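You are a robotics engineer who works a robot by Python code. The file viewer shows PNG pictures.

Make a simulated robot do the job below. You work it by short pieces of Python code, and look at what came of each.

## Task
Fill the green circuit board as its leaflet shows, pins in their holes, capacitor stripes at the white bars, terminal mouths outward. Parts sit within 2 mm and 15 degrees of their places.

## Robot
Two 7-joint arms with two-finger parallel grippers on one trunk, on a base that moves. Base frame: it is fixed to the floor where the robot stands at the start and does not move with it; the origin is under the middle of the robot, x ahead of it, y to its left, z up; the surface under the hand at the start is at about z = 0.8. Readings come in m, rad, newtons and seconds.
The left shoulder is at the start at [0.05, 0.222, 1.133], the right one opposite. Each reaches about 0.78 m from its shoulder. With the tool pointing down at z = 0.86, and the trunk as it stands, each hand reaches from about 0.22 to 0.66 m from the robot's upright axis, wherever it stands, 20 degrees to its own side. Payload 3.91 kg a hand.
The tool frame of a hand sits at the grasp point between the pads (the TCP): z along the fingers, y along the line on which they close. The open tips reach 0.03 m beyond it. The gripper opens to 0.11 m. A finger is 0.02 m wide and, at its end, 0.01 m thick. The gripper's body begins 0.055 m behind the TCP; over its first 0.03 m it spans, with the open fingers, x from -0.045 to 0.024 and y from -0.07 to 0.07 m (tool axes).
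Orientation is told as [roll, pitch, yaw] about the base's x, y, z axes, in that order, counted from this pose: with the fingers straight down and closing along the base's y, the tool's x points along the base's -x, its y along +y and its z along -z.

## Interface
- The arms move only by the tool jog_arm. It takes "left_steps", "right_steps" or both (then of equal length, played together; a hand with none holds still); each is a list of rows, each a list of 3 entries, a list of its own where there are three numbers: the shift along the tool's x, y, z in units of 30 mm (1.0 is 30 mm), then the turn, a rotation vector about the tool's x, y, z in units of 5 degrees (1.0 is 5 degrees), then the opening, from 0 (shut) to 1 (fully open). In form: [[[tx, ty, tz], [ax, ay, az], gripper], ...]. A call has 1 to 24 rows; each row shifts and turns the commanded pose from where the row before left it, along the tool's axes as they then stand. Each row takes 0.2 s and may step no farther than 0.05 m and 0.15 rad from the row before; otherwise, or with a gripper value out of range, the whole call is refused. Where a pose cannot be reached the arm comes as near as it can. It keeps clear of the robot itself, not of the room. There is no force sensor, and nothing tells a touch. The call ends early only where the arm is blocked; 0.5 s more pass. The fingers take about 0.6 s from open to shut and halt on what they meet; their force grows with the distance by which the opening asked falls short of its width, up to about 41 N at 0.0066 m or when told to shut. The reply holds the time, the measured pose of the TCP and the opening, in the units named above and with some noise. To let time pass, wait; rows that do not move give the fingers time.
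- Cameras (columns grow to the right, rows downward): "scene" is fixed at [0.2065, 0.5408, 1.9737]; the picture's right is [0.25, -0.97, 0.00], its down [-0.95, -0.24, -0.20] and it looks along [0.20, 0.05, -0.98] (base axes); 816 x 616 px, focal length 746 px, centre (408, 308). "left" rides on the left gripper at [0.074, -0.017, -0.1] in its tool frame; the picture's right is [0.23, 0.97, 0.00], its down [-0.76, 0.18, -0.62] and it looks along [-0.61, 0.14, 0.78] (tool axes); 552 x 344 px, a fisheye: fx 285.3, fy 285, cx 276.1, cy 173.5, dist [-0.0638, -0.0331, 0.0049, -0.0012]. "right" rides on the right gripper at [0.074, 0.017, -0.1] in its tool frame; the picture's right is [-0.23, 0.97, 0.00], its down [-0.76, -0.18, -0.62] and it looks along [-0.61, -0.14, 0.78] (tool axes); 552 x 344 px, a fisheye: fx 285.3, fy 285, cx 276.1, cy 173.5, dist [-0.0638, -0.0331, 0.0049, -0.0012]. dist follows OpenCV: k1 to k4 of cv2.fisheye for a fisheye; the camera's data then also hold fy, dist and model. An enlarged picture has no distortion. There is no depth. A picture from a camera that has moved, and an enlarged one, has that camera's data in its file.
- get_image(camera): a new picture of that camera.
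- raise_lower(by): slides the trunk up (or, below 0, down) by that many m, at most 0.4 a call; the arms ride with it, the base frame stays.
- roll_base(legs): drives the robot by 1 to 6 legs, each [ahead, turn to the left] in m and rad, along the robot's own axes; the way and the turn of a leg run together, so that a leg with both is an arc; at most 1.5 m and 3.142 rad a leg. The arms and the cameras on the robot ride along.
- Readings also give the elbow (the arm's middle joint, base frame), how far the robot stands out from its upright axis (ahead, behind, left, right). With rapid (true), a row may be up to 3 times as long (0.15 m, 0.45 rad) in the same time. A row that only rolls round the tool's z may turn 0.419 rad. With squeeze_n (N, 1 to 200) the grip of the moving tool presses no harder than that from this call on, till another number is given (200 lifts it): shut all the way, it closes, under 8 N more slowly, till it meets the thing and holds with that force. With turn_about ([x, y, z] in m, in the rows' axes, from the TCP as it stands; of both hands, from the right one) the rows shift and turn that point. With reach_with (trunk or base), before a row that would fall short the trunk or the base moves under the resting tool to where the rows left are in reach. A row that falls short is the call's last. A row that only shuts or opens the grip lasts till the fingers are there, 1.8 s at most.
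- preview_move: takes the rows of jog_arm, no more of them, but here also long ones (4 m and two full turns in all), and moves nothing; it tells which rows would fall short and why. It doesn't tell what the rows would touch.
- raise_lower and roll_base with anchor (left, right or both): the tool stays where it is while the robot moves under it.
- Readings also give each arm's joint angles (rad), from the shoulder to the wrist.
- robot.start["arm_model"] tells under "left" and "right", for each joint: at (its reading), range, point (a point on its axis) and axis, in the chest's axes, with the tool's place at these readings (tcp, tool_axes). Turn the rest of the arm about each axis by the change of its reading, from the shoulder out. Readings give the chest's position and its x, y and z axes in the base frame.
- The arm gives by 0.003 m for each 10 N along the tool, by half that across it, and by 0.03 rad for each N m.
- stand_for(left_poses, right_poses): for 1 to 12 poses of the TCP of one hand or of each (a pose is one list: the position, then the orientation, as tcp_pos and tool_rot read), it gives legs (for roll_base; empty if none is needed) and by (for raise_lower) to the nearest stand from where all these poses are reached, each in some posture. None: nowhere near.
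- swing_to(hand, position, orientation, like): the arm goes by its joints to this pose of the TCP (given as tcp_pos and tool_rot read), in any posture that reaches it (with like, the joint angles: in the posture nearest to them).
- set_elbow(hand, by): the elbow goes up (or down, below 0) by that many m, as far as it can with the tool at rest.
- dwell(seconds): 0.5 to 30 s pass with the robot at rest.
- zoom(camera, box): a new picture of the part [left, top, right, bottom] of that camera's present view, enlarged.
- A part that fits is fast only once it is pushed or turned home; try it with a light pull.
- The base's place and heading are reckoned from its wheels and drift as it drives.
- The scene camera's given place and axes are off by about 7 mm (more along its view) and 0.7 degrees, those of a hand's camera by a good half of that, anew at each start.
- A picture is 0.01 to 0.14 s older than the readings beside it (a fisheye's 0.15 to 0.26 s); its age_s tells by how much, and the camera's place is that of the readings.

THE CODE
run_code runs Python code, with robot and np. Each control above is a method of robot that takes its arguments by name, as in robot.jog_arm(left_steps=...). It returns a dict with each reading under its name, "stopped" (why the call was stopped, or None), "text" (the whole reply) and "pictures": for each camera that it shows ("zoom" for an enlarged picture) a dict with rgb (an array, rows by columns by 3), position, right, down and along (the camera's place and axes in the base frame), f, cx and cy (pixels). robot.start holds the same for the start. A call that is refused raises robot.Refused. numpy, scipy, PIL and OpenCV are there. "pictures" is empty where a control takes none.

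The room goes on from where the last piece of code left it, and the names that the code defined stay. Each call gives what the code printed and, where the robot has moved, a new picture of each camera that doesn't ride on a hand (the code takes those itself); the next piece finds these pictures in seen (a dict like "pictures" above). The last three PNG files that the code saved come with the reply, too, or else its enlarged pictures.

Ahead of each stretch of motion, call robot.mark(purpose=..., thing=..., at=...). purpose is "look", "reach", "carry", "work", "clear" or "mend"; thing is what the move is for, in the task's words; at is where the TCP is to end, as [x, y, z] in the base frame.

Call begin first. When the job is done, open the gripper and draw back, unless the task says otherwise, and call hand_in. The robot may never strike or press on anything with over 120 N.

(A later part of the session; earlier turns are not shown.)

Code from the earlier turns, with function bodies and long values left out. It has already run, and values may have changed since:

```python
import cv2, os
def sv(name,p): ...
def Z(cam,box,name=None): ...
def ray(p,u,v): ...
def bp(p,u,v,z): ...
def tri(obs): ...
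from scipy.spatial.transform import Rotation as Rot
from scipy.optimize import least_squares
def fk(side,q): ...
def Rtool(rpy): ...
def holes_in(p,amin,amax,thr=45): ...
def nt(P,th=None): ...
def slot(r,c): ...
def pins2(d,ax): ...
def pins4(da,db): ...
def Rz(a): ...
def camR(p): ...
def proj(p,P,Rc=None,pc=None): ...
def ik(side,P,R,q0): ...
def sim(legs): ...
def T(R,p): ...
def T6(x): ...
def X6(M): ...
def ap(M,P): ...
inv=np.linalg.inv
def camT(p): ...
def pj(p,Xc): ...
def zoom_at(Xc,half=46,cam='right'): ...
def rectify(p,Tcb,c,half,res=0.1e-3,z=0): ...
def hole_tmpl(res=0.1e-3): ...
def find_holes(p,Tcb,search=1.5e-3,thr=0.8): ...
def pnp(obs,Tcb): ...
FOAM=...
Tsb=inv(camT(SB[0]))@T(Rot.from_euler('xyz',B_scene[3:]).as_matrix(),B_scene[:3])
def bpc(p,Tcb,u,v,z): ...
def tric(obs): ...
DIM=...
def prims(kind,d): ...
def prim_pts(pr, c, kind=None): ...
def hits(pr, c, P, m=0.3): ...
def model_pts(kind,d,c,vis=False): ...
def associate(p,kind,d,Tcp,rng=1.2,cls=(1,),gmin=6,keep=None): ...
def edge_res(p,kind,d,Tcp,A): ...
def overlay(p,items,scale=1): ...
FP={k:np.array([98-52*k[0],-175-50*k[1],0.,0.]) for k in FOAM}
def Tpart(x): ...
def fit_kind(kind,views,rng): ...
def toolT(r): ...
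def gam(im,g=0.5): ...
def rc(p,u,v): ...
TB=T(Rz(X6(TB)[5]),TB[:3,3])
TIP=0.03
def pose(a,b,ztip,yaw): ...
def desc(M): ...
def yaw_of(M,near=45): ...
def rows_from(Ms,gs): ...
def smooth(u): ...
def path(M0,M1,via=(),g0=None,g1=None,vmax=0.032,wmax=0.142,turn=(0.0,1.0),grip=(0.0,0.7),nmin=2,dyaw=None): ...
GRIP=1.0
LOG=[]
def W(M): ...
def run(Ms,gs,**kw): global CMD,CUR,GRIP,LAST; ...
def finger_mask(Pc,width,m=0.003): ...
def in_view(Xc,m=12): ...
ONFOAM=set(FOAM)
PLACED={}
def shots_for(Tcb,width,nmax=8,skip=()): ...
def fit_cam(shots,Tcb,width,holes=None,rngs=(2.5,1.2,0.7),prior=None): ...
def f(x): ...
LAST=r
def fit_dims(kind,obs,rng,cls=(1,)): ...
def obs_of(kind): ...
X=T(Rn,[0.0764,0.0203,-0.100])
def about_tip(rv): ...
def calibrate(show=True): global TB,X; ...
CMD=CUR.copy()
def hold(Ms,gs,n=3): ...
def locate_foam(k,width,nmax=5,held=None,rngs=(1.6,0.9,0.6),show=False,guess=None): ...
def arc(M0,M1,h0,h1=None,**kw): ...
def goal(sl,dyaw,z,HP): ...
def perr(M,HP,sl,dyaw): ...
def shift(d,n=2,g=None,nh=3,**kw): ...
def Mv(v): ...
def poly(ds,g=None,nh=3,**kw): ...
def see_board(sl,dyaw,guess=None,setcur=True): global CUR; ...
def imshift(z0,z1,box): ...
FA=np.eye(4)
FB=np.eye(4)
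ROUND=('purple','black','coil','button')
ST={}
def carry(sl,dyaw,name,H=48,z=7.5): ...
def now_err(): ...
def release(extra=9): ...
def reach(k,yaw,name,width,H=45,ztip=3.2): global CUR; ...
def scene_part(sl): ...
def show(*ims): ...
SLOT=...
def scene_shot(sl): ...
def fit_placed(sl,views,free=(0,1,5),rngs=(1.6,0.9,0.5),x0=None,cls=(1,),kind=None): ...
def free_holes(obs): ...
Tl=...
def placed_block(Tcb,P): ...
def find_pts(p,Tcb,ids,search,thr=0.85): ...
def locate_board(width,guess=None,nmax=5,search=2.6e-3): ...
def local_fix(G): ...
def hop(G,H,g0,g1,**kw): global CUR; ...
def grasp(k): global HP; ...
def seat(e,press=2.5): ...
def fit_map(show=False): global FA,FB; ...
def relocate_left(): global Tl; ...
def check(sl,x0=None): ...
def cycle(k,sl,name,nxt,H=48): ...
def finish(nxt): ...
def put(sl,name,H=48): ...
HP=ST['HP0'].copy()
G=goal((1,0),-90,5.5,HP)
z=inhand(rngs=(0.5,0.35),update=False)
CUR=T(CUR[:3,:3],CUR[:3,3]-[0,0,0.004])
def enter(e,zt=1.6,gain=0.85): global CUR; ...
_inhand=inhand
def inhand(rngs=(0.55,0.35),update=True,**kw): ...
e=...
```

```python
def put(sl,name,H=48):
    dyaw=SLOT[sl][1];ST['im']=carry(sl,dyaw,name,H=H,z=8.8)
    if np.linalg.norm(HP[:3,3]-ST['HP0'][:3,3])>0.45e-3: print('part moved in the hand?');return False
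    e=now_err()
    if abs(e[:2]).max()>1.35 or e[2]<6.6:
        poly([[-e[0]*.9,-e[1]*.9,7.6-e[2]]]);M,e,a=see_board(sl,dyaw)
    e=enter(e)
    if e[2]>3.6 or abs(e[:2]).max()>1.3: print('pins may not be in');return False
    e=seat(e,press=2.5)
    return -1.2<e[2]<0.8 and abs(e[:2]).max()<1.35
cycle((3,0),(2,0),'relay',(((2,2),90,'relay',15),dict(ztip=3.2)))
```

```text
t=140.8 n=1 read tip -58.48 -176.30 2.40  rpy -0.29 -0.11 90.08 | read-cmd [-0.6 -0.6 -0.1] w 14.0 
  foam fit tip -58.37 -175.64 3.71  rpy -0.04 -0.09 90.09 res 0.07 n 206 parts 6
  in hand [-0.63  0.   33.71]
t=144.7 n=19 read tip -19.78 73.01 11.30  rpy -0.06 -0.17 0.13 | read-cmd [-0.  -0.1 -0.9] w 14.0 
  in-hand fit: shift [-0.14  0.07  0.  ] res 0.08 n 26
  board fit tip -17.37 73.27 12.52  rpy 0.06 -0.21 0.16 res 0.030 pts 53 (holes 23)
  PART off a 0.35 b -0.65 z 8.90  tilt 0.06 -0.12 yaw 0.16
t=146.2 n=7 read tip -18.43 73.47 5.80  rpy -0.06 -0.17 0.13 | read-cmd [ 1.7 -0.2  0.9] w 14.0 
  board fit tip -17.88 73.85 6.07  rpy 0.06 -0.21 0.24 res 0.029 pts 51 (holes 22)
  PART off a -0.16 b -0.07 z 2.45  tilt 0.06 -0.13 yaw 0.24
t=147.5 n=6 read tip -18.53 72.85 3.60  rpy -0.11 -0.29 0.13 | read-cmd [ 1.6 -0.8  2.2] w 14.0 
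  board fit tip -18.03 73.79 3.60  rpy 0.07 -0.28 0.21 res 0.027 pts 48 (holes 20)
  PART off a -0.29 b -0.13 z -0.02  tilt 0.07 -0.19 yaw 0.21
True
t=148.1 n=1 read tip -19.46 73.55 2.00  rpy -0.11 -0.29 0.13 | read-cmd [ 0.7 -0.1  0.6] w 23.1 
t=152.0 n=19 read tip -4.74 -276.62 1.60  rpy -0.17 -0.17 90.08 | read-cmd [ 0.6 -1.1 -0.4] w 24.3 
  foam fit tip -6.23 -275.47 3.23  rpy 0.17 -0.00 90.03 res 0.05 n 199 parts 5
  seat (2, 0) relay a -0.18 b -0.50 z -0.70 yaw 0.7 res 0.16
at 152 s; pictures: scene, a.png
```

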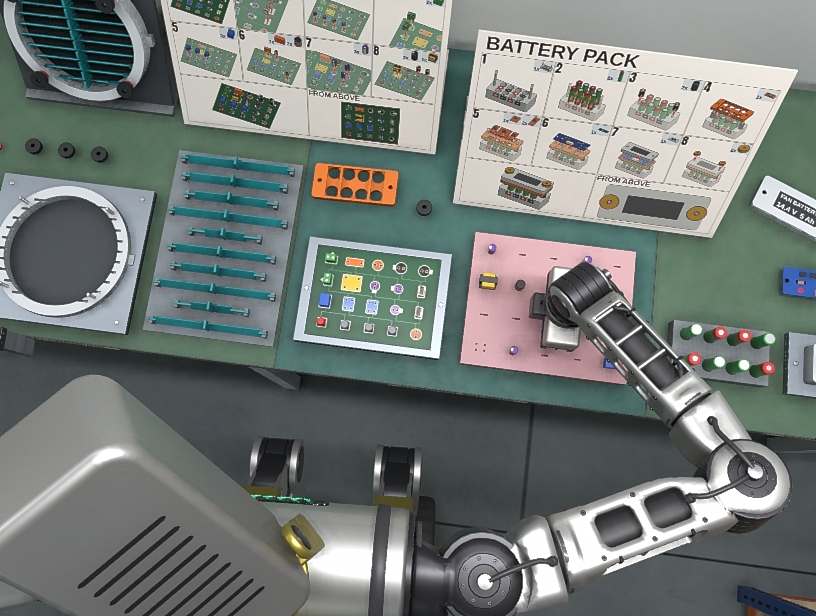

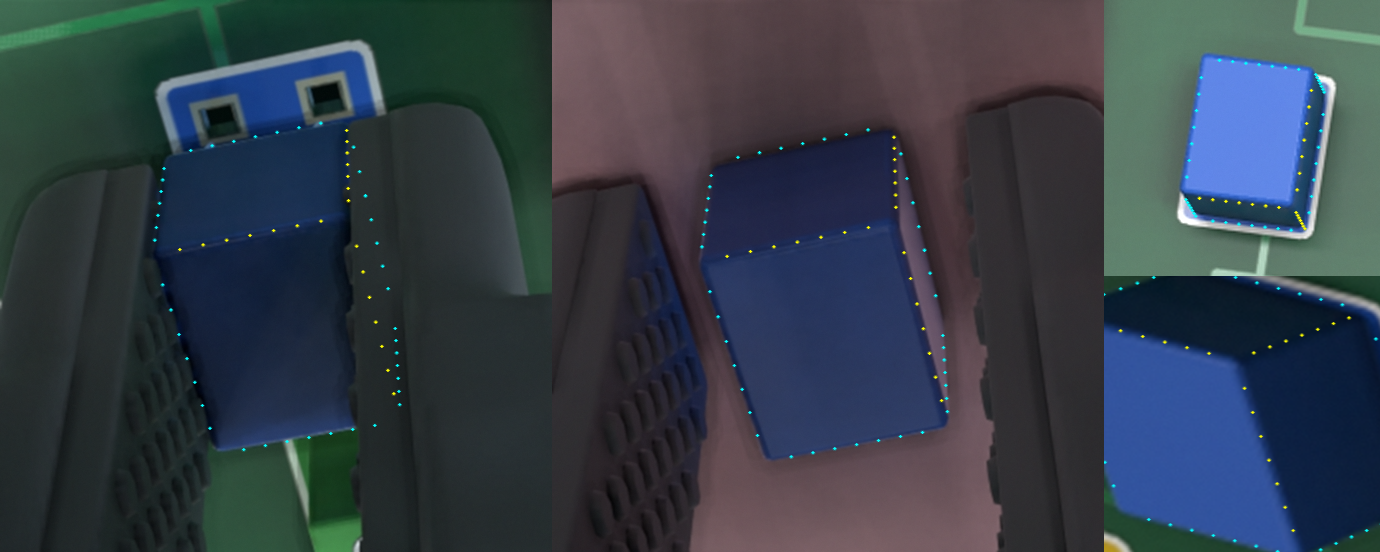

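```python
cycle((2,2),(2,1),'relay',(((3,4),90,'relay',15),dict(ztip=3.2)))
print(LAST['right_joint angles'],LAST['right_elbow'])
```

```text
t=152.9 n=1 read tip -4.63 -276.53 1.70  rpy -0.17 -0.17 90.08 | read-cmd [ 0.7 -1.  -0.3] w 14.1 
  foam fit tip -6.22 -275.18 3.38  rpy 0.14 0.02 90.02 res 0.04 n 171 parts 5
  in hand [-0.19  0.   33.38]
t=156.8 n=19 read tip -19.33 35.34 11.20  rpy -0.23 0.17 0.30 | read-cmd [-0.2 -0.9 -0.4] w 14.1 
  in-hand fit: shift [-0.18  0.17  0.  ] res 0.10 n 26
  board fit tip -18.11 36.71 12.57  rpy 0.06 0.21 0.25 res 0.027 pts 34 (holes 12)
  PART off a -0.80 b -0.11 z 9.26  tilt 0.06 0.19 yaw 0.25
t=158.3 n=7 read tip -17.07 35.80 4.60  rpy -0.23 0.17 0.30 | read-cmd [ 1.4 -0.4  0.6] w 14.1 
  board fit tip -16.90 36.54 5.07  rpy 0.04 0.15 0.28 res 0.026 pts 35 (holes 13)
  PART off a 0.41 b -0.29 z 1.77  tilt 0.04 0.13 yaw 0.28
t=159.6 n=6 read tip -17.43 35.65 2.50  rpy -0.23 0.06 0.30 | read-cmd [ 1.  -0.5  1.3] w 14.1 
  board fit tip -16.95 36.41 3.16  rpy 0.05 0.10 0.23 res 0.024 pts 35 (holes 13)
  PART off a 0.37 b -0.42 z -0.14  tilt 0.05 0.08 yaw 0.23
True
t=160.2 n=1 read tip -17.35 37.35 0.90  rpy -0.23 0.06 0.30 | read-cmd [ 1.1  1.2 -0.3] w 23.0 
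t=164.7 n=22 read tip -56.46 -376.12 2.50  rpy -0.29 0.06 90.02 | read-cmd [ 0.4 -0.2  0.4] w 23.8 
  foam fit tip -57.96 -374.45 3.41  rpy -0.08 -0.02 89.93 res 0.06 n 90 parts 2
  seat (2, 1) relay a 0.68 b -0.75 z -0.61 yaw 0.9 res 0.10
[1.484, 1.58, -1.829, 1.937, 1.44, -1.243, -1.126] [0.1906, 0.172, 1.1326]
at 165 s; pictures: scene, a.png
```

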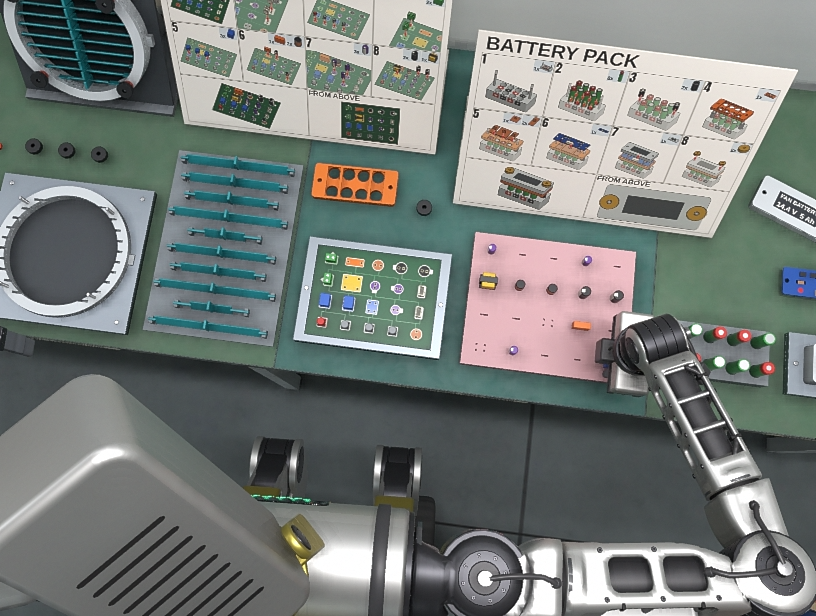

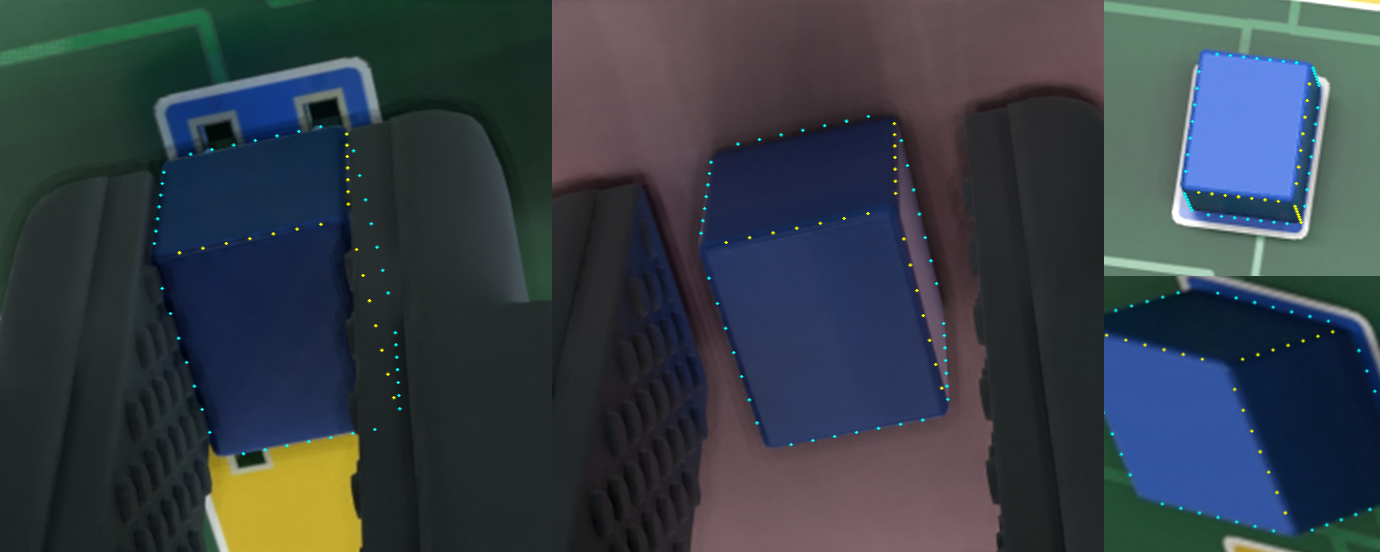

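```python
cycle((3,4),(2,2),'relay',(((2,3),90,'orange capacitor',10),dict(ztip=3.5,H=48)))
```

```text
t=165.5 n=1 read tip -56.42 -376.02 2.60  rpy -0.34 0.06 89.91 | read-cmd [ 0.4 -0.1  0.5] w 13.8 
  foam fit tip -57.42 -374.34 3.39  rpy -0.06 0.01 89.98 res 0.05 n 58 parts 2
  in hand [ 0.66  0.   33.39]
t=169.6 n=20 read tip -17.59 -0.89 11.80  rpy -0.34 -0.11 0.30 | read-cmd [ 0.4 -0.1  0.3] w 13.8 
  in-hand fit: shift [-0.14  0.    0.  ] res 0.07 n 26
  board fit tip -17.42 -0.89 12.39  rpy -0.03 -0.05 0.25 res 0.021 pts 29 (holes 11)
  PART off a -0.93 b -0.89 z 8.99  tilt -0.03 -0.06 yaw 0.25
t=171.1 n=7 read tip -17.25 -1.53 2.60  rpy -0.34 -0.11 0.30 | read-cmd [-0.  -1.5 -1.5] w 13.8 
  board fit tip -16.05 -0.04 4.96  rpy -0.02 -0.05 0.28 res 0.026 pts 30 (holes 11)
  PART off a 0.44 b -0.04 z 1.56  tilt -0.02 -0.06 yaw 0.28
t=172.4 n=6 read tip -16.92 -0.26 2.70  rpy -0.34 -0.11 0.30 | read-cmd [ 0.3 -0.2  1.1] w 13.8 
  board fit tip -16.03 -0.02 3.39  rpy -0.10 0.04 0.28 res 0.022 pts 29 (holes 11)
  PART off a 0.46 b -0.03 z -0.01  tilt -0.10 0.03 yaw 0.28
True
t=173.0 n=1 read tip -15.93 0.30 0.80  rpy -0.23 -0.17 -0.22 | read-cmd [ 1.3  0.3 -0.8] w 23.0 
t=176.9 n=19 read tip -5.71 -326.73 2.50  rpy -0.23 -0.29 89.68 | read-cmd [-0.6 -1.1  0.3] w 19.0 
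  foam fit tip -6.05 -324.55 3.98  rpy 0.15 0.03 89.56 res 0.08 n 166 parts 4
  seat (2, 2) relay a 0.79 b -0.26 z -0.58 yaw 0.5 res 0.11
at 177 s; pictures: scene, a.png
```

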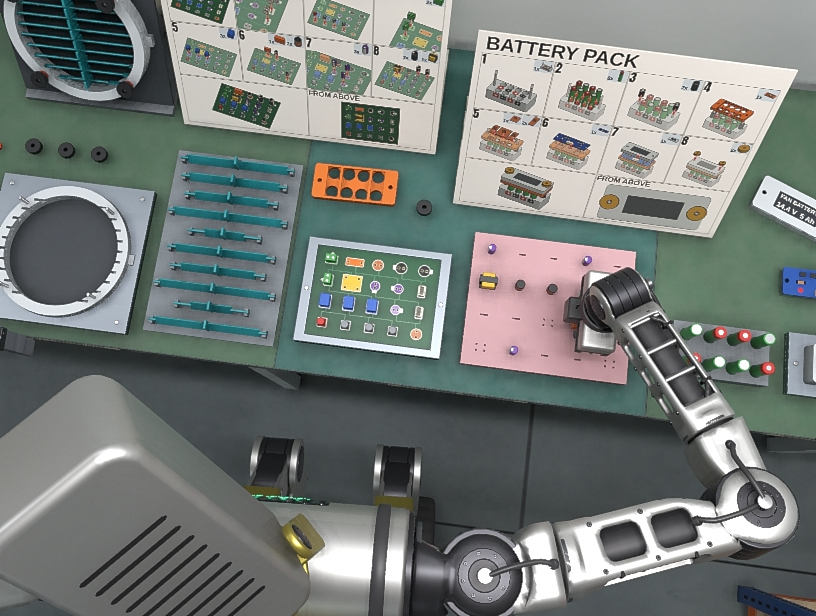

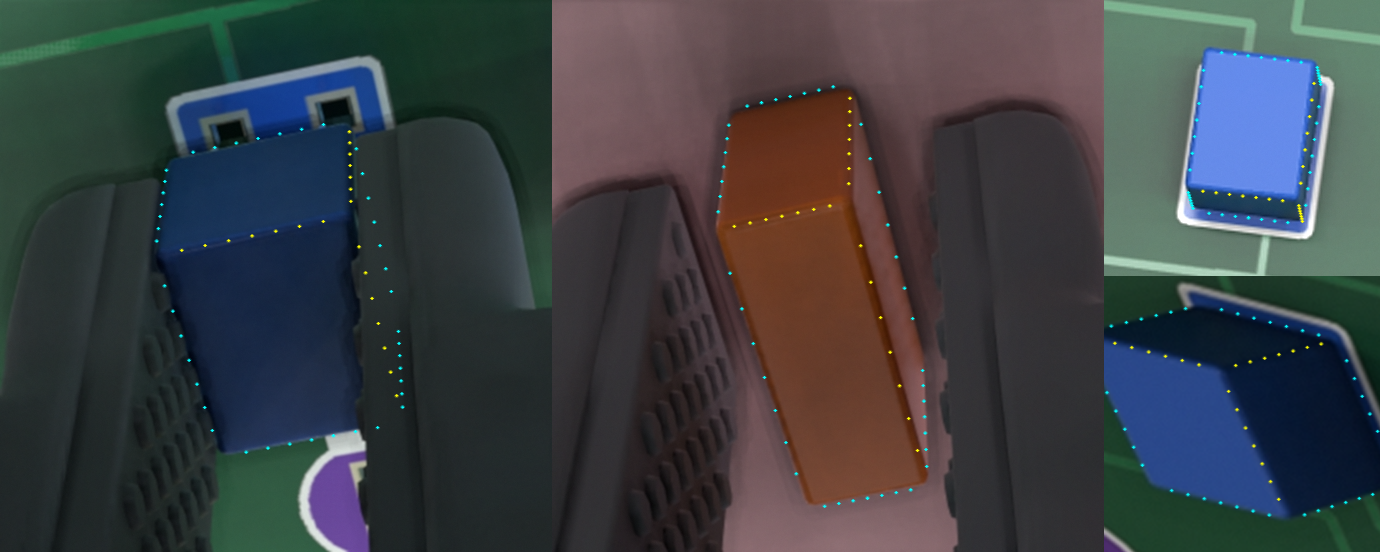

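```python
cycle((2,3),(0,1),'orange capacitor',(((1,1),90,'coil',15),dict(ztip=2.6,H=52)),H=50)
```

```text
t=177.9 n=1 read tip -5.74 -326.82 2.50  rpy -0.17 -0.11 90.19 | read-cmd [-0.6 -1.1  0.3] w 9.0 
  foam fit tip -6.04 -324.64 3.63  rpy 0.03 0.03 90.09 res 0.08 n 147 parts 4
  in hand [ 0.36  0.   33.63]
t=182.0 n=20 read tip 49.79 36.95 12.40  rpy -0.17 -0.11 90.19 | read-cmd [ 0.  -0.3  0.7] w 9.0 
  in-hand fit: shift [0.14 0.08 0.  ] res 0.09 n 25
  board fit tip 50.78 37.68 13.24  rpy 0.08 0.03 90.13 res 0.037 pts 27 (holes 10)
  PART off a -0.30 b 0.29 z 9.43  tilt 0.00 0.08 yaw 0.13
t=183.5 n=7 read tip 50.03 38.33 5.00  rpy -0.17 -0.11 90.19 | read-cmd [0.  1.3 1.2] w 9.0 
  board fit tip 50.60 37.28 5.81  rpy 0.07 -0.05 90.08 res 0.035 pts 26 (holes 9)
  PART off a -0.49 b -0.11 z 2.00  tilt 0.08 0.07 yaw 0.08
t=184.8 n=6 read tip 50.48 37.84 2.10  rpy -0.17 -0.23 90.19 | read-cmd [0.2 0.8 1.3] w 9.0 
  board fit tip 51.61 37.44 3.67  rpy -0.07 -0.18 90.12 res 0.033 pts 26 (holes 9)
  PART off a 0.54 b 0.06 z -0.14  tilt 0.21 -0.07 yaw 0.12
True
t=185.4 n=1 read tip 50.50 37.94 1.60  rpy -0.34 0.17 90.19 | read-cmd [0.3 0.9 0.8] w 18.0 
t=188.7 n=16 read tip 46.87 -225.45 1.30  rpy -0.34 0.17 90.19 | read-cmd [ 0.4 -0.2  0.1] w 24.1 
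  foam fit tip 46.82 -226.21 3.72  rpy -0.70 1.19 89.72 res 0.12 n 104 parts 3
  seat (0, 1) orange a 0.46 b 0.31 z -0.69 yaw 0.1 res 0.07
at 189 s; pictures: scene, a.png
```

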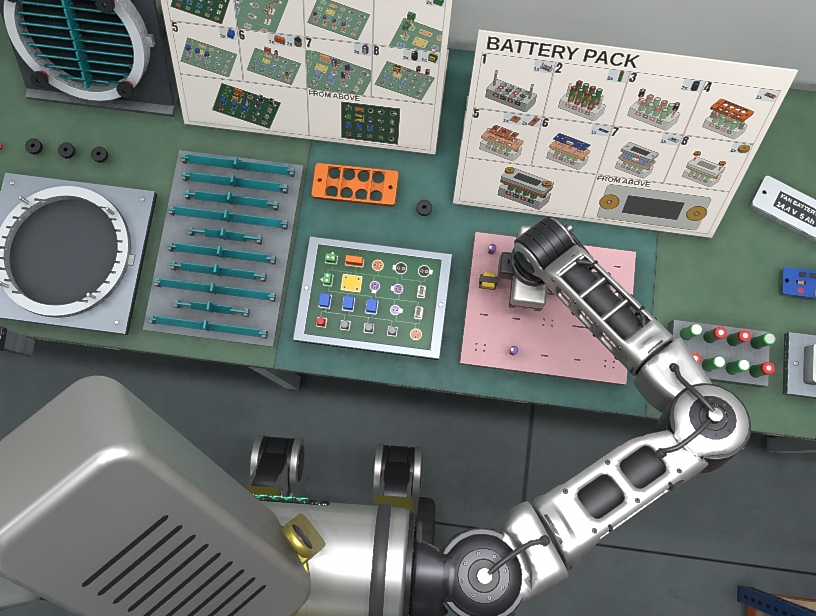

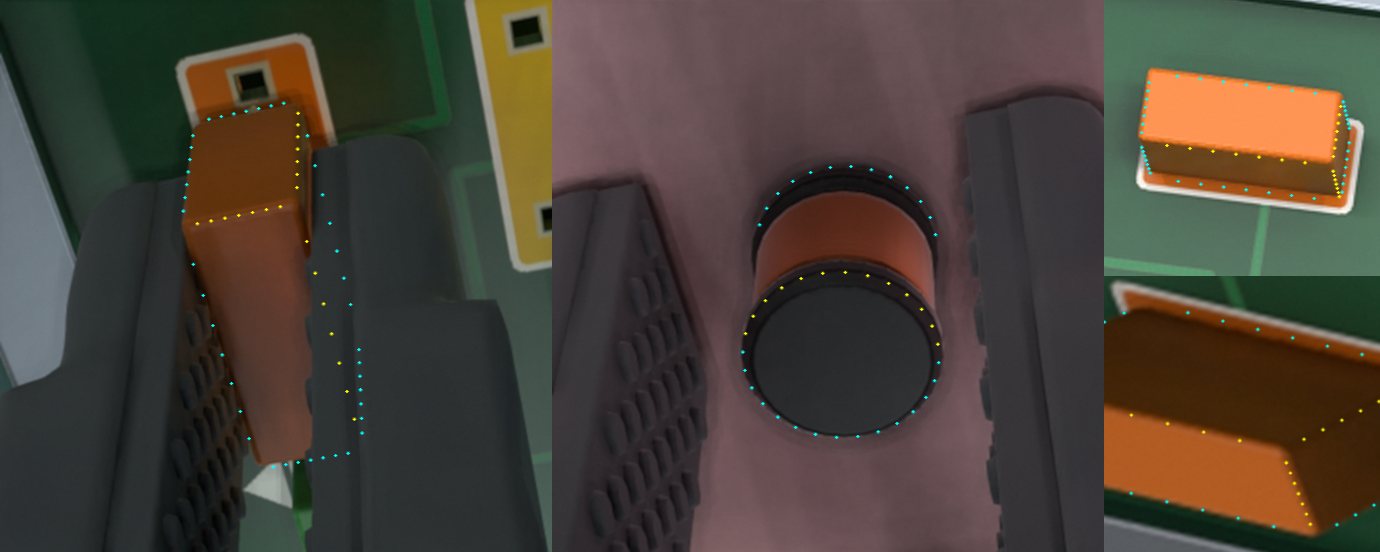

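```python
SPAN={'socket':10,'term':8,'button':8.4,'coil':9,'purple':6,'black':7.5}
def foam_marks():
    out=[]
    for k,kd in FOAM.items():
        if k in ONFOAM or k==ST.get('now'): continue
        c=FP[k][:3]
        if kd in SPAN: out.append((c/1000,SPAN[kd]/2+1.2))
        else:
            for da,db in {'relay':pins4(9,13),'orange':pins2(21,'b'),'trafo':pins4(16,20)}[kd]: out.append(((c+[da,db,0])/1000,1.2))
    return out
def slot_tmpl(hl):
    n=int(round((hl+1.0)*10));A,B=np.meshgrid(np.arange(-22,23)*.1,np.arange(-n,n+1)*.1,indexing='ij')
    t=np.clip(np.maximum(abs(A)-1.2,abs(B)-hl)/.1+.5,0,1).astype(np.float32);return cv2.GaussianBlur(t,(0,0),1.5)
def find_slots(p,Tc,marks,search):
    out=[];h,w=p['rgb'].shape[:2]
    for P,hl in marks:
        Xc=ap(Tc,P)
        if Xc[2]<0.02: continue
        u,v=pj(p,Xc)[0]
        if not(40<u<w-40 and 40<v<h-40): continue
        t=slot_tmpl(hl);n=t.shape[1]//2;sr=int(search*10);im=rectify(p,Tc,P,(n+sr)*1e-4).astype(np.float32)[...,0]
        c=im.shape[0]//2;im=im[c-22-sr:c+23+sr];bg=np.percentile(im,80);im=np.clip(im,0.62*bg,0.95*bg)
        m=cv2.matchTemplate(im,t,cv2.TM_CCOEFF_NORMED);j,k=np.unravel_index(m.argmax(),m.shape)
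        if m.max()<0.85 or j in(0,m.shape[0]-1) or k in(0,m.shape[1]-1): continue
        dj=(m[j-1,k]-m[j+1,k])/(2*(m[j-1,k]-2*m[j,k]+m[j+1,k]));dk=(m[j,k-1]-m[j,k+1])/(2*(m[j,k-1]-2*m[j,k]+m[j,k+1]))
        Xc=ap(Tc,P-np.array([j+dj-sr,k+dk-sr,0])*1e-4);out.append((*P,Xc[0]/Xc[2],Xc[1]/Xc[2],m.max()))
    return np.array(out).reshape(-1,6)
def locate_foam(k,width,nmax=4,rngs=(1.6,0.9,0.6),guess=None):
    G=(CUR if guess is None else guess).copy()
    Rr=(inv(TB)@toolT(LAST))[:3,:3]@Rot.from_rotvec(RD_OFF).as_matrix();tip=ap(G,[0,0,TIP]);G=T(Rr,tip-Rr@[0,0,TIP])
    Tc=inv(G@X);sh=[(k,zoom_at(ap(Tc,FP[k][:3]/1000+[0,0,.007 if DIM[FOAM[k]][-1]<19 else .011]),40 if FOAM[k]!='trafo' else 50))]+shots_for(Tc,width,nmax,skip=[k])
    marks=[m for m in foam_marks() if in_view(ap(Tc,m[0]),14)[0] and not finger_mask(ap(Tc,m[0]),width,0.004)[0]]
    marks.sort(key=lambda m:np.linalg.norm(ap(Tc,m[0])));zs=[];done=[]
    for P,hl in marks:
        if len(zs)<5 and all(np.linalg.norm(P-q)>0.025 for q in done): zs.append(zoom_at(ap(Tc,P),44));done.append(P)
    M=G.copy()
    for rng in rngs:
        Tc=inv(M@X);As=[]
        for kk,p in sh:
            Tcp=Tc@Tpart(FP[kk]);As.append((kk,p,associate(p,FOAM[kk],DIM[FOAM[kk]],Tcp,rng,gmin=3,keep=lambda P:~finger_mask(ap(Tcp,P/1000),width,0.0012))))
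        ob=np.vstack([np.zeros((0,6))]+[find_slots(z,Tc,marks,rng+0.6) for z in zs])
        def f(x):
            Mn=M@about_tip(x[3:])@T(np.eye(3),x[:3]);Tn=inv(Mn@X);Xh=ap(Tn,ob[:,:3])
            rs=[0.35*edge_res(p,FOAM[kk],DIM[FOAM[kk]],Tn@Tpart(FP[kk]),A) for kk,p,A in As]
            return np.concatenate([(1.5*(Xh[:,:2]/Xh[:,2:]-ob[:,3:5])*Xh[:,2:]*1000).ravel()]+rs+[(ap(Mn,[0,0,TIP])-ap(G,[0,0,TIP]))*1000*[.06,.06,.12],np.degrees(Rot.from_matrix(Mn[:3,:3]@G[:3,:3].T).as_rotvec())*1.0])
        s=least_squares(f,np.zeros(6),loss='soft_l1',f_scale=0.1,x_scale=[1e-3]*3+[1e-2]*3);M=M@about_tip(s.x[3:])@T(np.eye(3),s.x[:3])
    print('  foam fit',desc(M),'parts %d slots %d res %.3f'%(len(sh),len(ob),s.fun[:2*len(ob)].std()/1.5 if len(ob) else -1))
    return M,sh
D=[L for L in LOG[:-1] if 'vis' in L]
offs=np.array([Rot.from_matrix((inv(TB)@toolT(L['r']))[:3,:3].T@L['vis'][:3,:3]).as_rotvec() for L in D]);RD_OFF=np.median(offs,0);print(np.degrees(RD_OFF),np.degrees(offs.std(0)))
LOG[-1].pop('vis');fit_map();CUR=FA@CMD@FB;print(desc(CUR))
M,sh=locate_foam((1,1),LAST['right_width'],rngs=(2.2,1.2,.6));CUR=M.copy();LOG[-1]['vis']=M.copy()
Tc=inv(M@X);zf_=Z('scene',[458,285,594,388])
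show(overlay(sh[0][1],[('coil',DIM['coil'],Tc@Tpart(FP[(1,1)]))]),rectify(zf_,Tsb,[-0.03,-0.225],0.0551,0.2e-3)[:552,:552])
```

```text
[-0.2018  0.0191  0.0454] [0.0853 0.1076 0.1054]
tip 46.13 -224.96 2.66  rpy 0.00 0.00 90.00
  foam fit tip 46.90 -225.50 2.80  rpy -0.13 0.18 90.13 parts 3 slots 4 res 0.024
at 189 s; pictures: a.png
```

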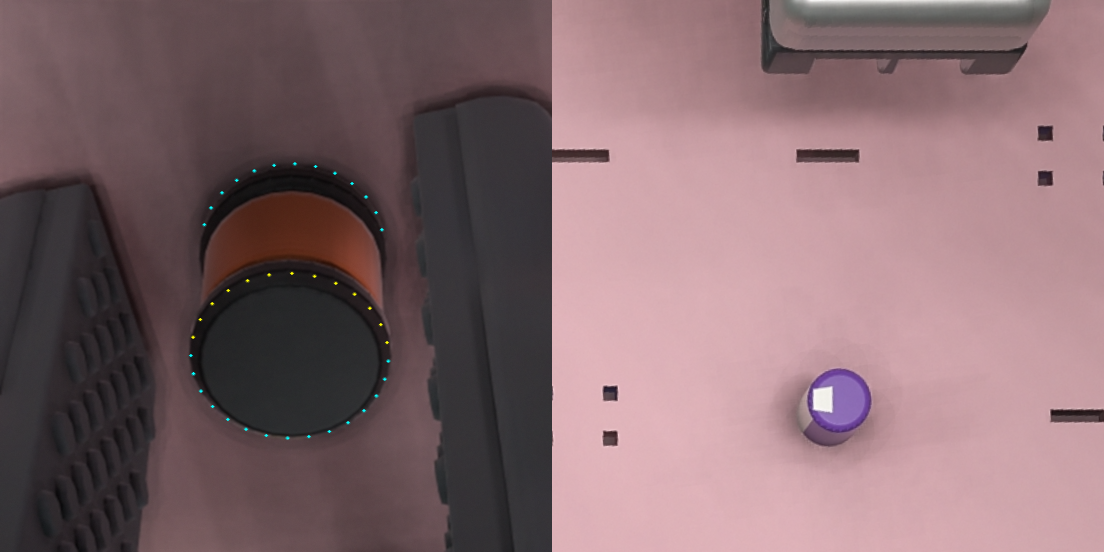

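```python
def grasp(k):
    global HP,CUR
    kind=FOAM[k];H1=inv(CUR)@Tpart(FP[k]);ey=H1[1,3]*1000
    if abs(ey)>0.8:
        d=CUR[:3,1]*ey;N=T(CUR[:3,:3],CUR[:3,3]+np.r_[d[:2],0]/1000);r=run([CUR,N,N,N],[GRIP,GRIP,0.0],squeeze_n=25)
    else: r=run([CUR,CUR],[0.0],squeeze_n=25)
    M,sh=locate_foam(k,r['right_width'],rngs=(1.4,.8,.5));CUR=M.copy();LOG[-1]['vis']=M.copy()
    H0=inv(CUR)@Tpart(FP[k]);H0[1,3]=0
    Rr=np.round(H0[:3,:3]);e=Rot.from_matrix(H0[:3,:3]@Rr.T).as_rotvec();e[0]=0
    if kind not in ROUND: e[2]=0
    H0[:3,:3]=Rot.from_rotvec(e).as_matrix()@Rr;HP=H0;ONFOAM.discard(k);ST.update(kind=kind,k=k,HP0=H0.copy(),zg=sh[0][1])
    print('  in hand',(HP[:3,3]*1000).round(2))
cycle((1,1),(3,4),'coil',(((1,2),0,'coil',15),dict(ztip=2.6,H=52)),H=52)
```

```text
t=190.0 n=3 read tip 45.78 -225.26 1.50  rpy -0.34 0.23 90.14 | read-cmd [ 0.2 -0.   0.3] w 13.7 
  foam fit tip 45.97 -225.46 2.94  rpy -0.18 0.22 90.12 parts 3 slots 4 res 0.026
  in hand [-0.47  0.   32.94]
t=193.9 n=19 read tip -51.68 -75.63 10.30  rpy 0.23 0.23 0.18 | read-cmd [ 0.9 -0.8 -0.7] w 13.7 
  in-hand fit: shift [-0.05 -0.12  0.  ] res 0.16 n 21
  board fit tip -51.44 -74.09 12.62  rpy 0.42 0.38 0.19 res 0.032 pts 29 (holes 10)
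  PART off a 0.06 b -0.18 z 9.68  tilt 0.42 0.16 yaw 0.06
t=195.4 n=7 read tip -52.01 -74.89 3.80  rpy 0.23 0.23 0.24 | read-cmd [ 0.6 -0.1  0.9] w 13.7 
  board fit tip -52.11 -73.65 5.05  rpy 0.35 0.35 0.30 res 0.032 pts 24 (holes 9)
  PART off a -0.60 b 0.25 z 2.11  tilt 0.34 0.13 yaw 0.17
t=196.7 n=6 read tip -51.34 -74.39 2.60  rpy -0.23 0.06 0.24 | read-cmd [1.  0.4 2.8] w 13.7 
  board fit tip -50.95 -73.86 2.98  rpy -0.12 0.16 0.28 res 0.035 pts 24 (holes 9)
  PART off a 0.56 b 0.01 z 0.04  tilt -0.12 -0.06 yaw 0.16
True
t=197.3 n=1 read tip -52.07 -74.71 0.60  rpy -0.23 0.06 0.18 | read-cmd [0.2 0.1 0.8] w 22.6 
t=200.4 n=15 read tip 45.78 -274.90 1.10  rpy -0.11 -0.06 0.18 | read-cmd [ 0.1  0.6 -0. ] w 23.7 
  foam fit tip 45.04 -274.69 1.72  rpy 0.14 -0.01 0.14 parts 4 slots 3 res 0.016
  seat (3, 4) coil a 0.69 b 0.58 z 0.82 yaw 0.0 res 0.07
at 200 s; pictures: scene, a.png
```

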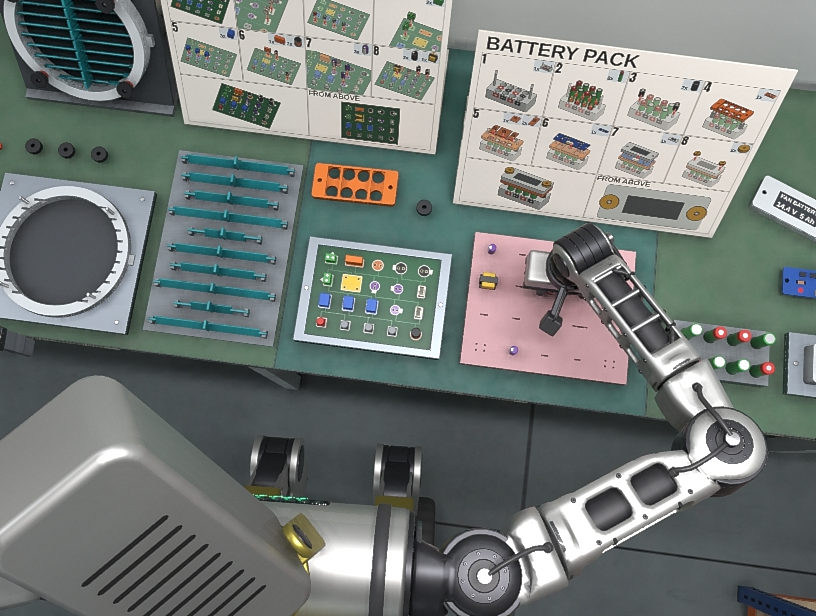

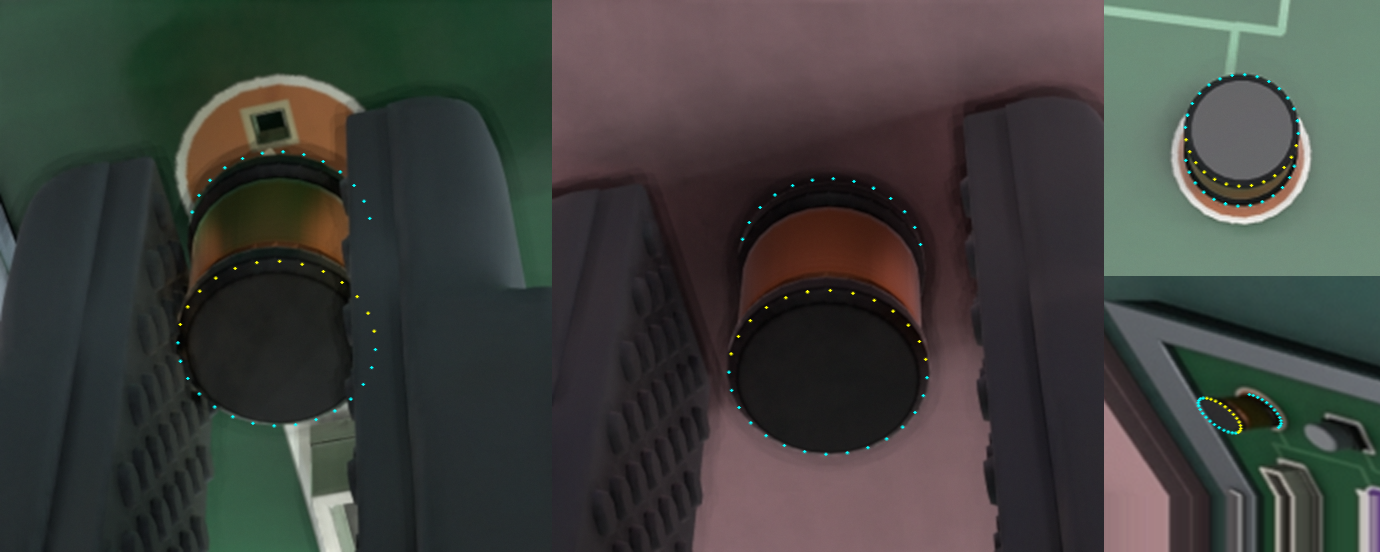

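```python
def release(extra=7):
    PLACED[ST['sl']]=(ST['kind'],ST['dyaw'])
    robot.mark(purpose='clear',thing=ST['name'],at=W(CUR))
    g=(LAST['right_width']*1000+extra)/110;run([CUR,CUR],[g]);return g
def seat(e,press=2.5):
    robot.mark(purpose='work',thing=ST['name'],at=W(goal(ST['sl'],ST['dyaw'],0,HP)))
    d=-np.array(e[:2])*0.4;d=np.where(abs(d)>0.26,d,0)
    poly([[*d,-e[2]],[*d,-e[2]-press],[*d,-e[2]-press],[*d,-e[2]-0.7]],nh=2)
    M,e,a=see_board(ST['sl'],ST['dyaw'],guess=goal(ST['sl'],ST['dyaw'],0,HP),setcur=False);LOG[-1]['press']=True
    return e
cycle((1,2),(0,2),'coil',(((3,1),0,'purple capacitor',12.5),dict(ztip=5,H=54)),H=52)
```

```text
t=201.2 n=1 read tip 45.80 -274.80 1.10  rpy -0.11 -0.06 0.18 | read-cmd [ 0.1  0.7 -0. ] w 14.0 
  foam fit tip 45.12 -274.55 1.74  rpy 0.13 0.01 0.17 parts 4 slots 3 res 0.030
  in hand [-0.88  0.   31.74]
t=204.7 n=17 read tip 49.14 -1.83 10.40  rpy -0.11 -0.06 0.18 | read-cmd [ 0.5 -1.6  1.1] w 14.0 
  in-hand fit: shift [-0.11 -0.07  0.  ] res 0.14 n 21
  board fit tip 49.25 -0.79 10.86  rpy 0.15 0.08 0.19 res 0.024 pts 42 (holes 14)
  PART off a -0.76 b -0.86 z 9.11  tilt 0.15 0.07 yaw 0.02
t=206.2 n=7 read tip 49.08 0.39 2.20  rpy -0.11 -0.06 0.18 | read-cmd [-0.1 -0.   0.4] w 14.0 
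  board fit tip 50.43 0.08 2.76  rpy 0.12 0.06 0.22 res 0.024 pts 43 (holes 14)
  PART off a 0.42 b 0.02 z 1.01  tilt 0.12 0.06 yaw 0.05
t=207.5 n=6 read tip 48.98 0.40 1.70  rpy -0.11 -0.06 0.18 | read-cmd [-0.2 -0.   1.6] w 14.0 
  board fit tip 50.44 -0.05 1.53  rpy 0.11 0.10 0.22 res 0.020 pts 42 (holes 14)
  PART off a 0.43 b -0.11 z -0.22  tilt 0.11 0.10 yaw 0.04
True
t=208.1 n=1 read tip 49.07 0.29 1.90  rpy -0.11 -0.06 0.18 | read-cmd [-0.1 -0.1  1.8] w 21.2 
t=211.4 n=16 read tip -57.71 -225.79 4.90  rpy -0.11 -0.06 0.18 | read-cmd [0.7 0.1 0.8] w 21.2 
  foam fit tip -56.99 -224.98 5.47  rpy 0.13 0.01 0.16 parts 1 slots 2 res 0.029
  seat (0, 2) coil a 0.25 b -0.18 z -0.74 yaw -0.0 res 0.24
at 211 s; pictures: scene, a.png
```

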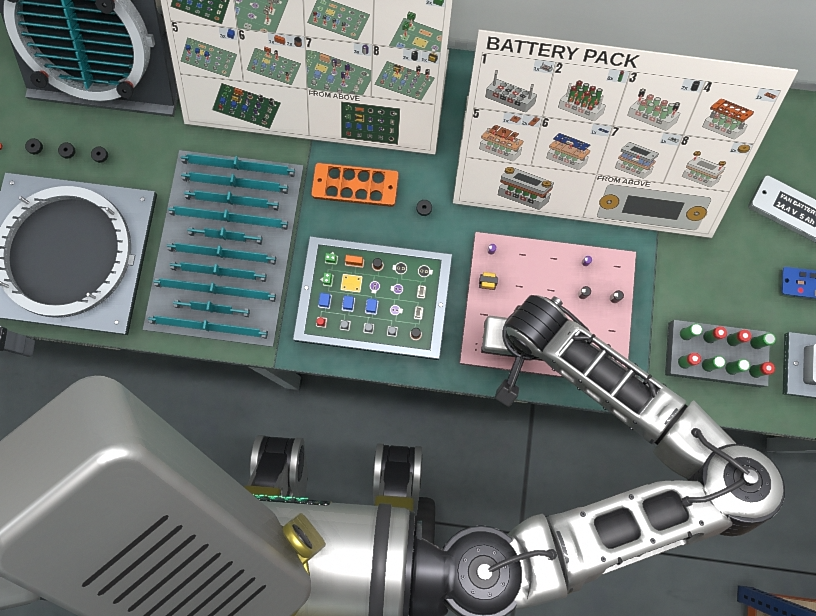

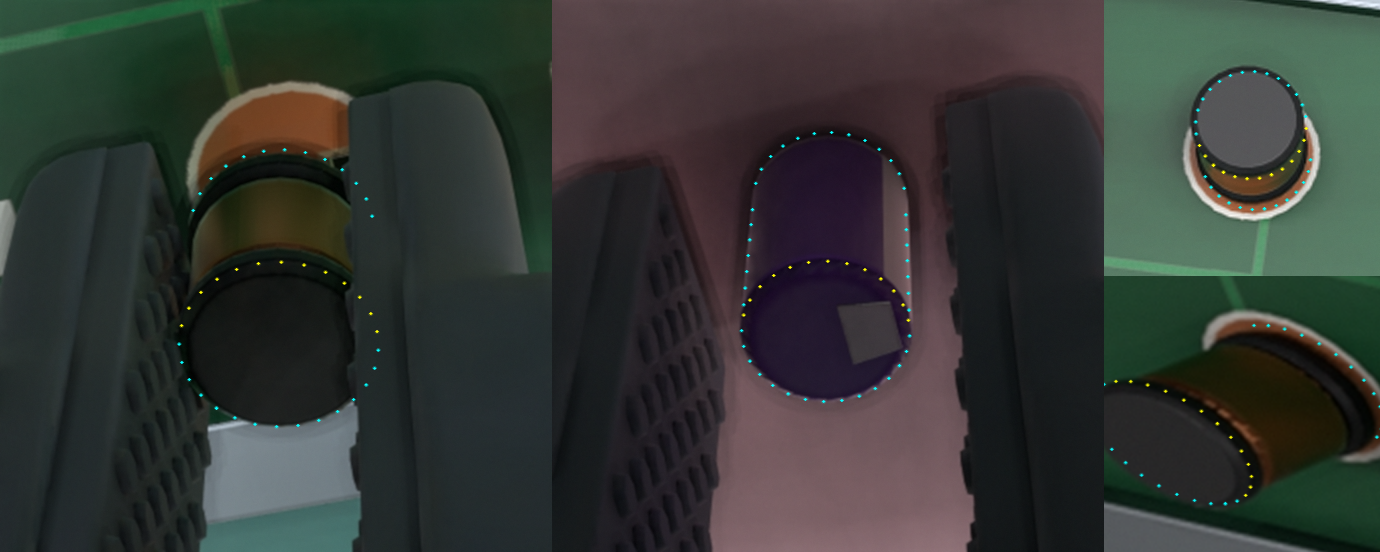

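```python
print([L['r']['chest position'] for L in LOG[-40::4]],LAST['chest position'],inv(Tl)[:3,3])
relocate_left();print(inv(Tl)[:3,3])
def check2(sl,x0,rngs=(0.7,0.5)):
    zr=scene_shot(sl);zl=zoom_at(ap(Tl,[*slot(*sl)/1000,0.009]),12,'left')
    x2,Pp,res=fit_placed(sl,[(zr,Tsb),(zl,Tl)],free=(0,1,2) if SLOT[sl][0] in('coil','purple','black') else (0,1,2,5),x0=x0,rngs=rngs)
    print('  seat',sl,SLOT[sl][0],'a %.2f b %.2f z %.2f yaw %.1f res %.2f'%(x2[0],x2[1],x2[2],x2[5],res))
    it=lambda Tc:[(SLOT[sl][0],DIM[SLOT[sl][0]],Tc@Pp)]
    return np.hstack([overlay(zr,it(Tsb))[32:584,132:684],overlay(zl,it(Tl))])
show(check2((0,2),[0.8,0,0,0,0,0]))
```

```text
[[0.0387, 0.6722, 1.1346], [0.0383, 0.6726, 1.1342], [0.0382, 0.6717, 1.1298], [0.0397, 0.6716, 1.1369], [0.0383, 0.6723, 1.1392], [0.0394, 0.671, 1.1345], [0.0382, 0.6724, 1.1342], [0.0394, 0.6721, 1.131], [0.0394, 0.6721, 1.1313], [0.0389, 0.6717, 1.1279]] [0.0396, 0.6719, 1.1313] [-0.2461  0.4171  0.3953]
[-0.2461  0.4171  0.3953]
  seat (0, 2) coil a 0.74 b 0.40 z -0.18 yaw 0.0 res 0.10
at 211 s; pictures: a.png
```

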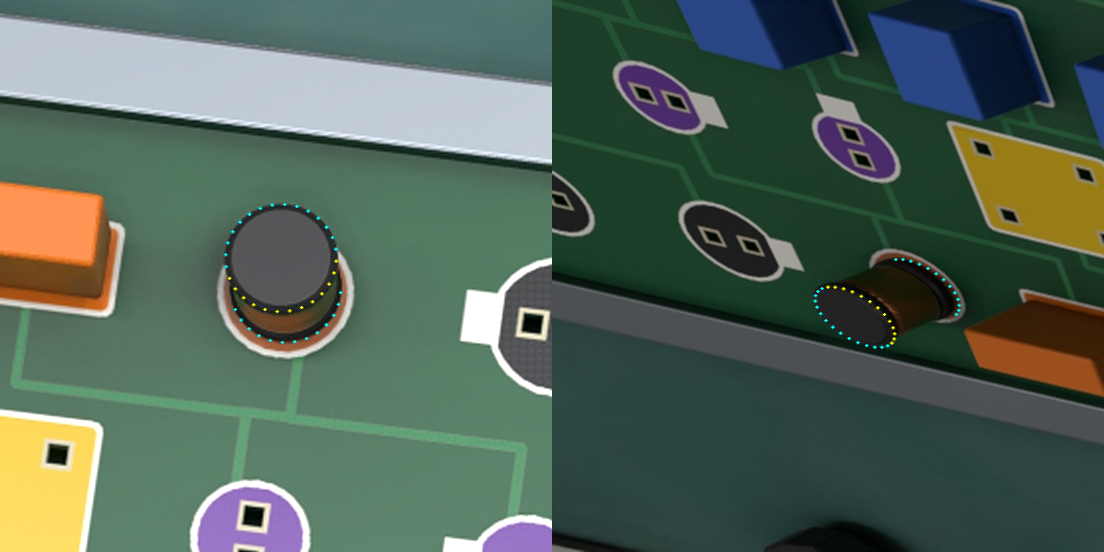

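```python
SEAT={}
_seat=seat
def seat(e,press=2.5):
    e=_seat(e,press);SEAT[ST['sl']]=e.copy();return e
def check(sl,x0=None):
    relocate_left();e=SEAT.get(sl,np.zeros(3));im=check2(sl,[e[0],e[1],0,0,0,0],rngs=(0.9,0.5))
    return np.vstack([im[138:414,138:414],im[138:414,552+138:552+414]])
cycle((3,1),(1,3),'purple capacitor',(((0,0),-90,'purple capacitor',12.5),dict(ztip=5,H=54)),H=54)
print(LAST['right_joint angles'])
```

```text
t=212.2 n=1 read tip -57.61 -225.80 5.00  rpy -0.11 -0.06 0.18 | read-cmd [0.8 0.1 0.9] w 11.5 
  foam fit tip -57.09 -225.03 5.54  rpy 0.09 -0.03 0.21 parts 1 slots 2 res 0.013
  in hand [ 0.91  0.   35.54]
t=215.1 n=14 read tip 18.18 -38.66 11.70  rpy -0.11 -0.06 0.18 | read-cmd [ 1.5 -1.3 -1.5] w 11.5 
  in-hand fit: shift [ 0.21 -0.05  0.  ] res 0.13 n 27
  board fit tip 17.83 -37.58 13.49  rpy 0.10 0.09 0.23 res 0.024 pts 29 (holes 8)
  PART off a -0.30 b -0.63 z 7.96  tilt 0.10 0.12 yaw 0.02
t=216.6 n=7 read tip 17.46 -37.88 7.30  rpy -0.11 -0.06 0.18 | read-cmd [ 0.5 -1.   0.5] w 11.5 
  board fit tip 18.09 -36.89 8.56  rpy 0.10 0.12 0.23 res 0.025 pts 29 (holes 8)
  PART off a -0.04 b 0.07 z 3.03  tilt 0.10 0.15 yaw 0.02
t=217.9 n=6 read tip 16.98 -37.63 4.40  rpy -0.11 -0.06 0.18 | read-cmd [ 0.1 -0.7  1.3] w 11.5 
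  board fit tip 18.21 -37.01 5.39  rpy 0.07 0.11 0.19 res 0.028 pts 27 (holes 8)
  PART off a 0.08 b -0.06 z -0.14  tilt 0.07 0.15 yaw -0.02
True
t=218.5 n=1 read tip 16.97 -37.73 4.30  rpy -0.11 -0.06 0.18 | read-cmd [ 0.  -0.8  1.2] w 18.4 
t=222.4 n=19 read tip 97.20 -174.83 4.40  rpy -0.17 0.17 -90.17 | read-cmd [ 0.2 -0.3  1.1] w 21.4 
  foam fit tip 96.88 -174.26 4.51  rpy 0.10 0.24 -90.17 parts 2 slots 1 res 0.014
  seat (1, 3) purple a 0.10 b -0.05 z -0.12 yaw 0.0 res 0.24
[1.415, 0.792, -1.637, 1.504, 1.475, -1.386, 2.363]
at 222 s; pictures: scene, a.png
```

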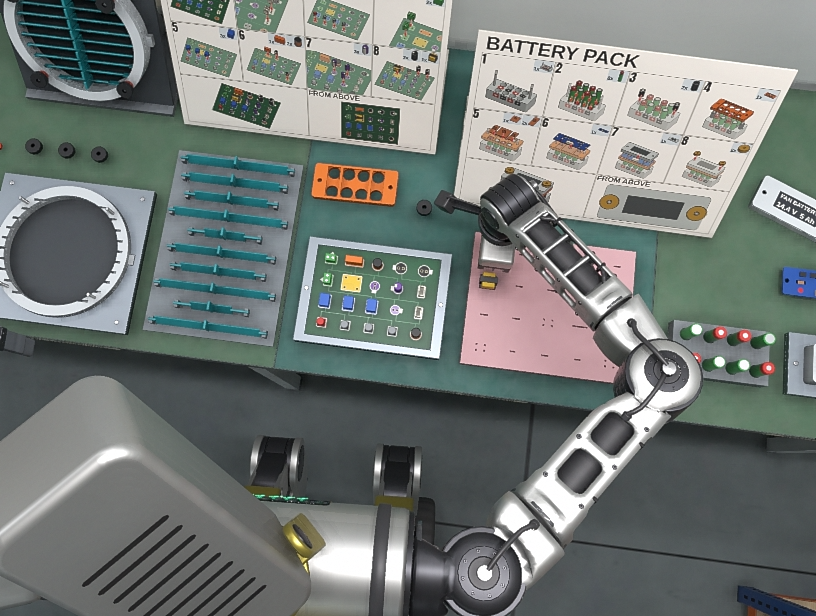

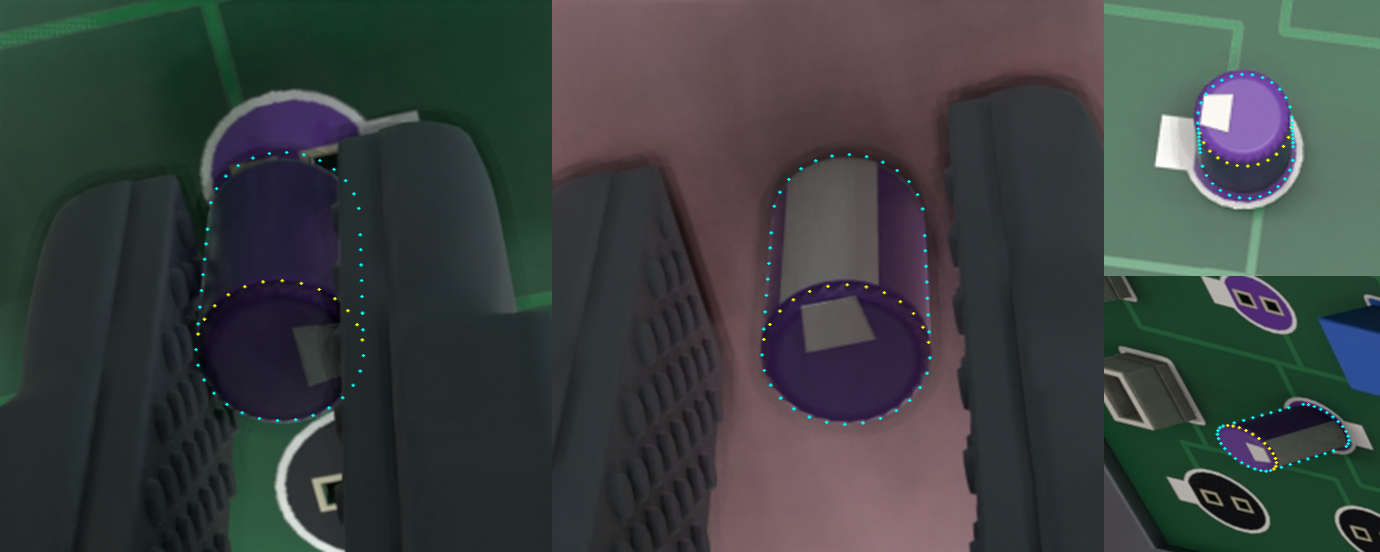

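```python
cycle((0,0),(1,2),'purple capacitor',(((0,3),0,'purple capacitor',12.5),dict(ztip=5,H=54)),H=54)
print(LAST['right_joint angles'])
```

```text
t=223.8 n=3 read tip 98.32 -173.84 4.40  rpy -0.17 0.17 -90.17 | read-cmd [0.2 0.7 1.1] w 11.3 
  foam fit tip 98.15 -174.60 4.38  rpy 0.07 0.22 -90.15 parts 2 slots 1 res 0.020
  in hand [-0.42  0.   34.38]
t=227.7 n=19 read tip 15.61 -1.09 13.40  rpy -0.11 0.17 -0.28 | read-cmd [ 0.4 -0.8  1.2] w 11.3 
  in-hand fit: shift [ 0.25 -0.    0.  ] res 0.10 n 27
  board fit tip 16.58 -0.25 13.78  rpy 0.08 0.21 -0.13 res 0.024 pts 33 (holes 8)
  PART off a -0.27 b -0.24 z 9.40  tilt 0.08 -0.01 yaw 0.02
t=229.2 n=7 read tip 15.74 -0.80 5.20  rpy -0.11 0.17 -0.28 | read-cmd [ 0.4 -0.6  0.8] w 11.3 
  board fit tip 16.47 -0.28 6.42  rpy 0.09 0.25 -0.17 res 0.025 pts 34 (holes 8)
  PART off a -0.39 b -0.28 z 2.04  tilt 0.09 0.03 yaw -0.02
t=230.5 n=6 read tip 14.59 -0.28 2.80  rpy -0.11 0.17 -0.28 | read-cmd [-0.8 -0.1  1.2] w 11.3 
  board fit tip 16.73 -0.45 4.30  rpy 0.10 0.24 -0.21 res 0.024 pts 34 (holes 8)
  PART off a -0.13 b -0.45 z -0.08  tilt 0.10 0.02 yaw -0.06
True
t=231.3 n=1 read tip 15.85 -0.72 2.30  rpy -0.11 0.17 -0.28 | read-cmd [ 0.5 -0.5  0.7] w 18.3 
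t=235.2 n=19 read tip 96.60 -327.06 3.30  rpy -0.11 0.06 -0.28 | read-cmd [-1.5 -1.9 -0.2] w 21.4 
  foam fit tip 96.86 -325.90 5.60  rpy 0.11 0.08 -0.22 parts 3 slots 6 res 0.014
  seat (1, 2) purple a 0.02 b -0.32 z 0.09 yaw 0.0 res 0.13
[1.403, 1.045, -1.637, 1.368, 1.529, -1.347, 0.4]
at 235 s; pictures: scene, a.png
```

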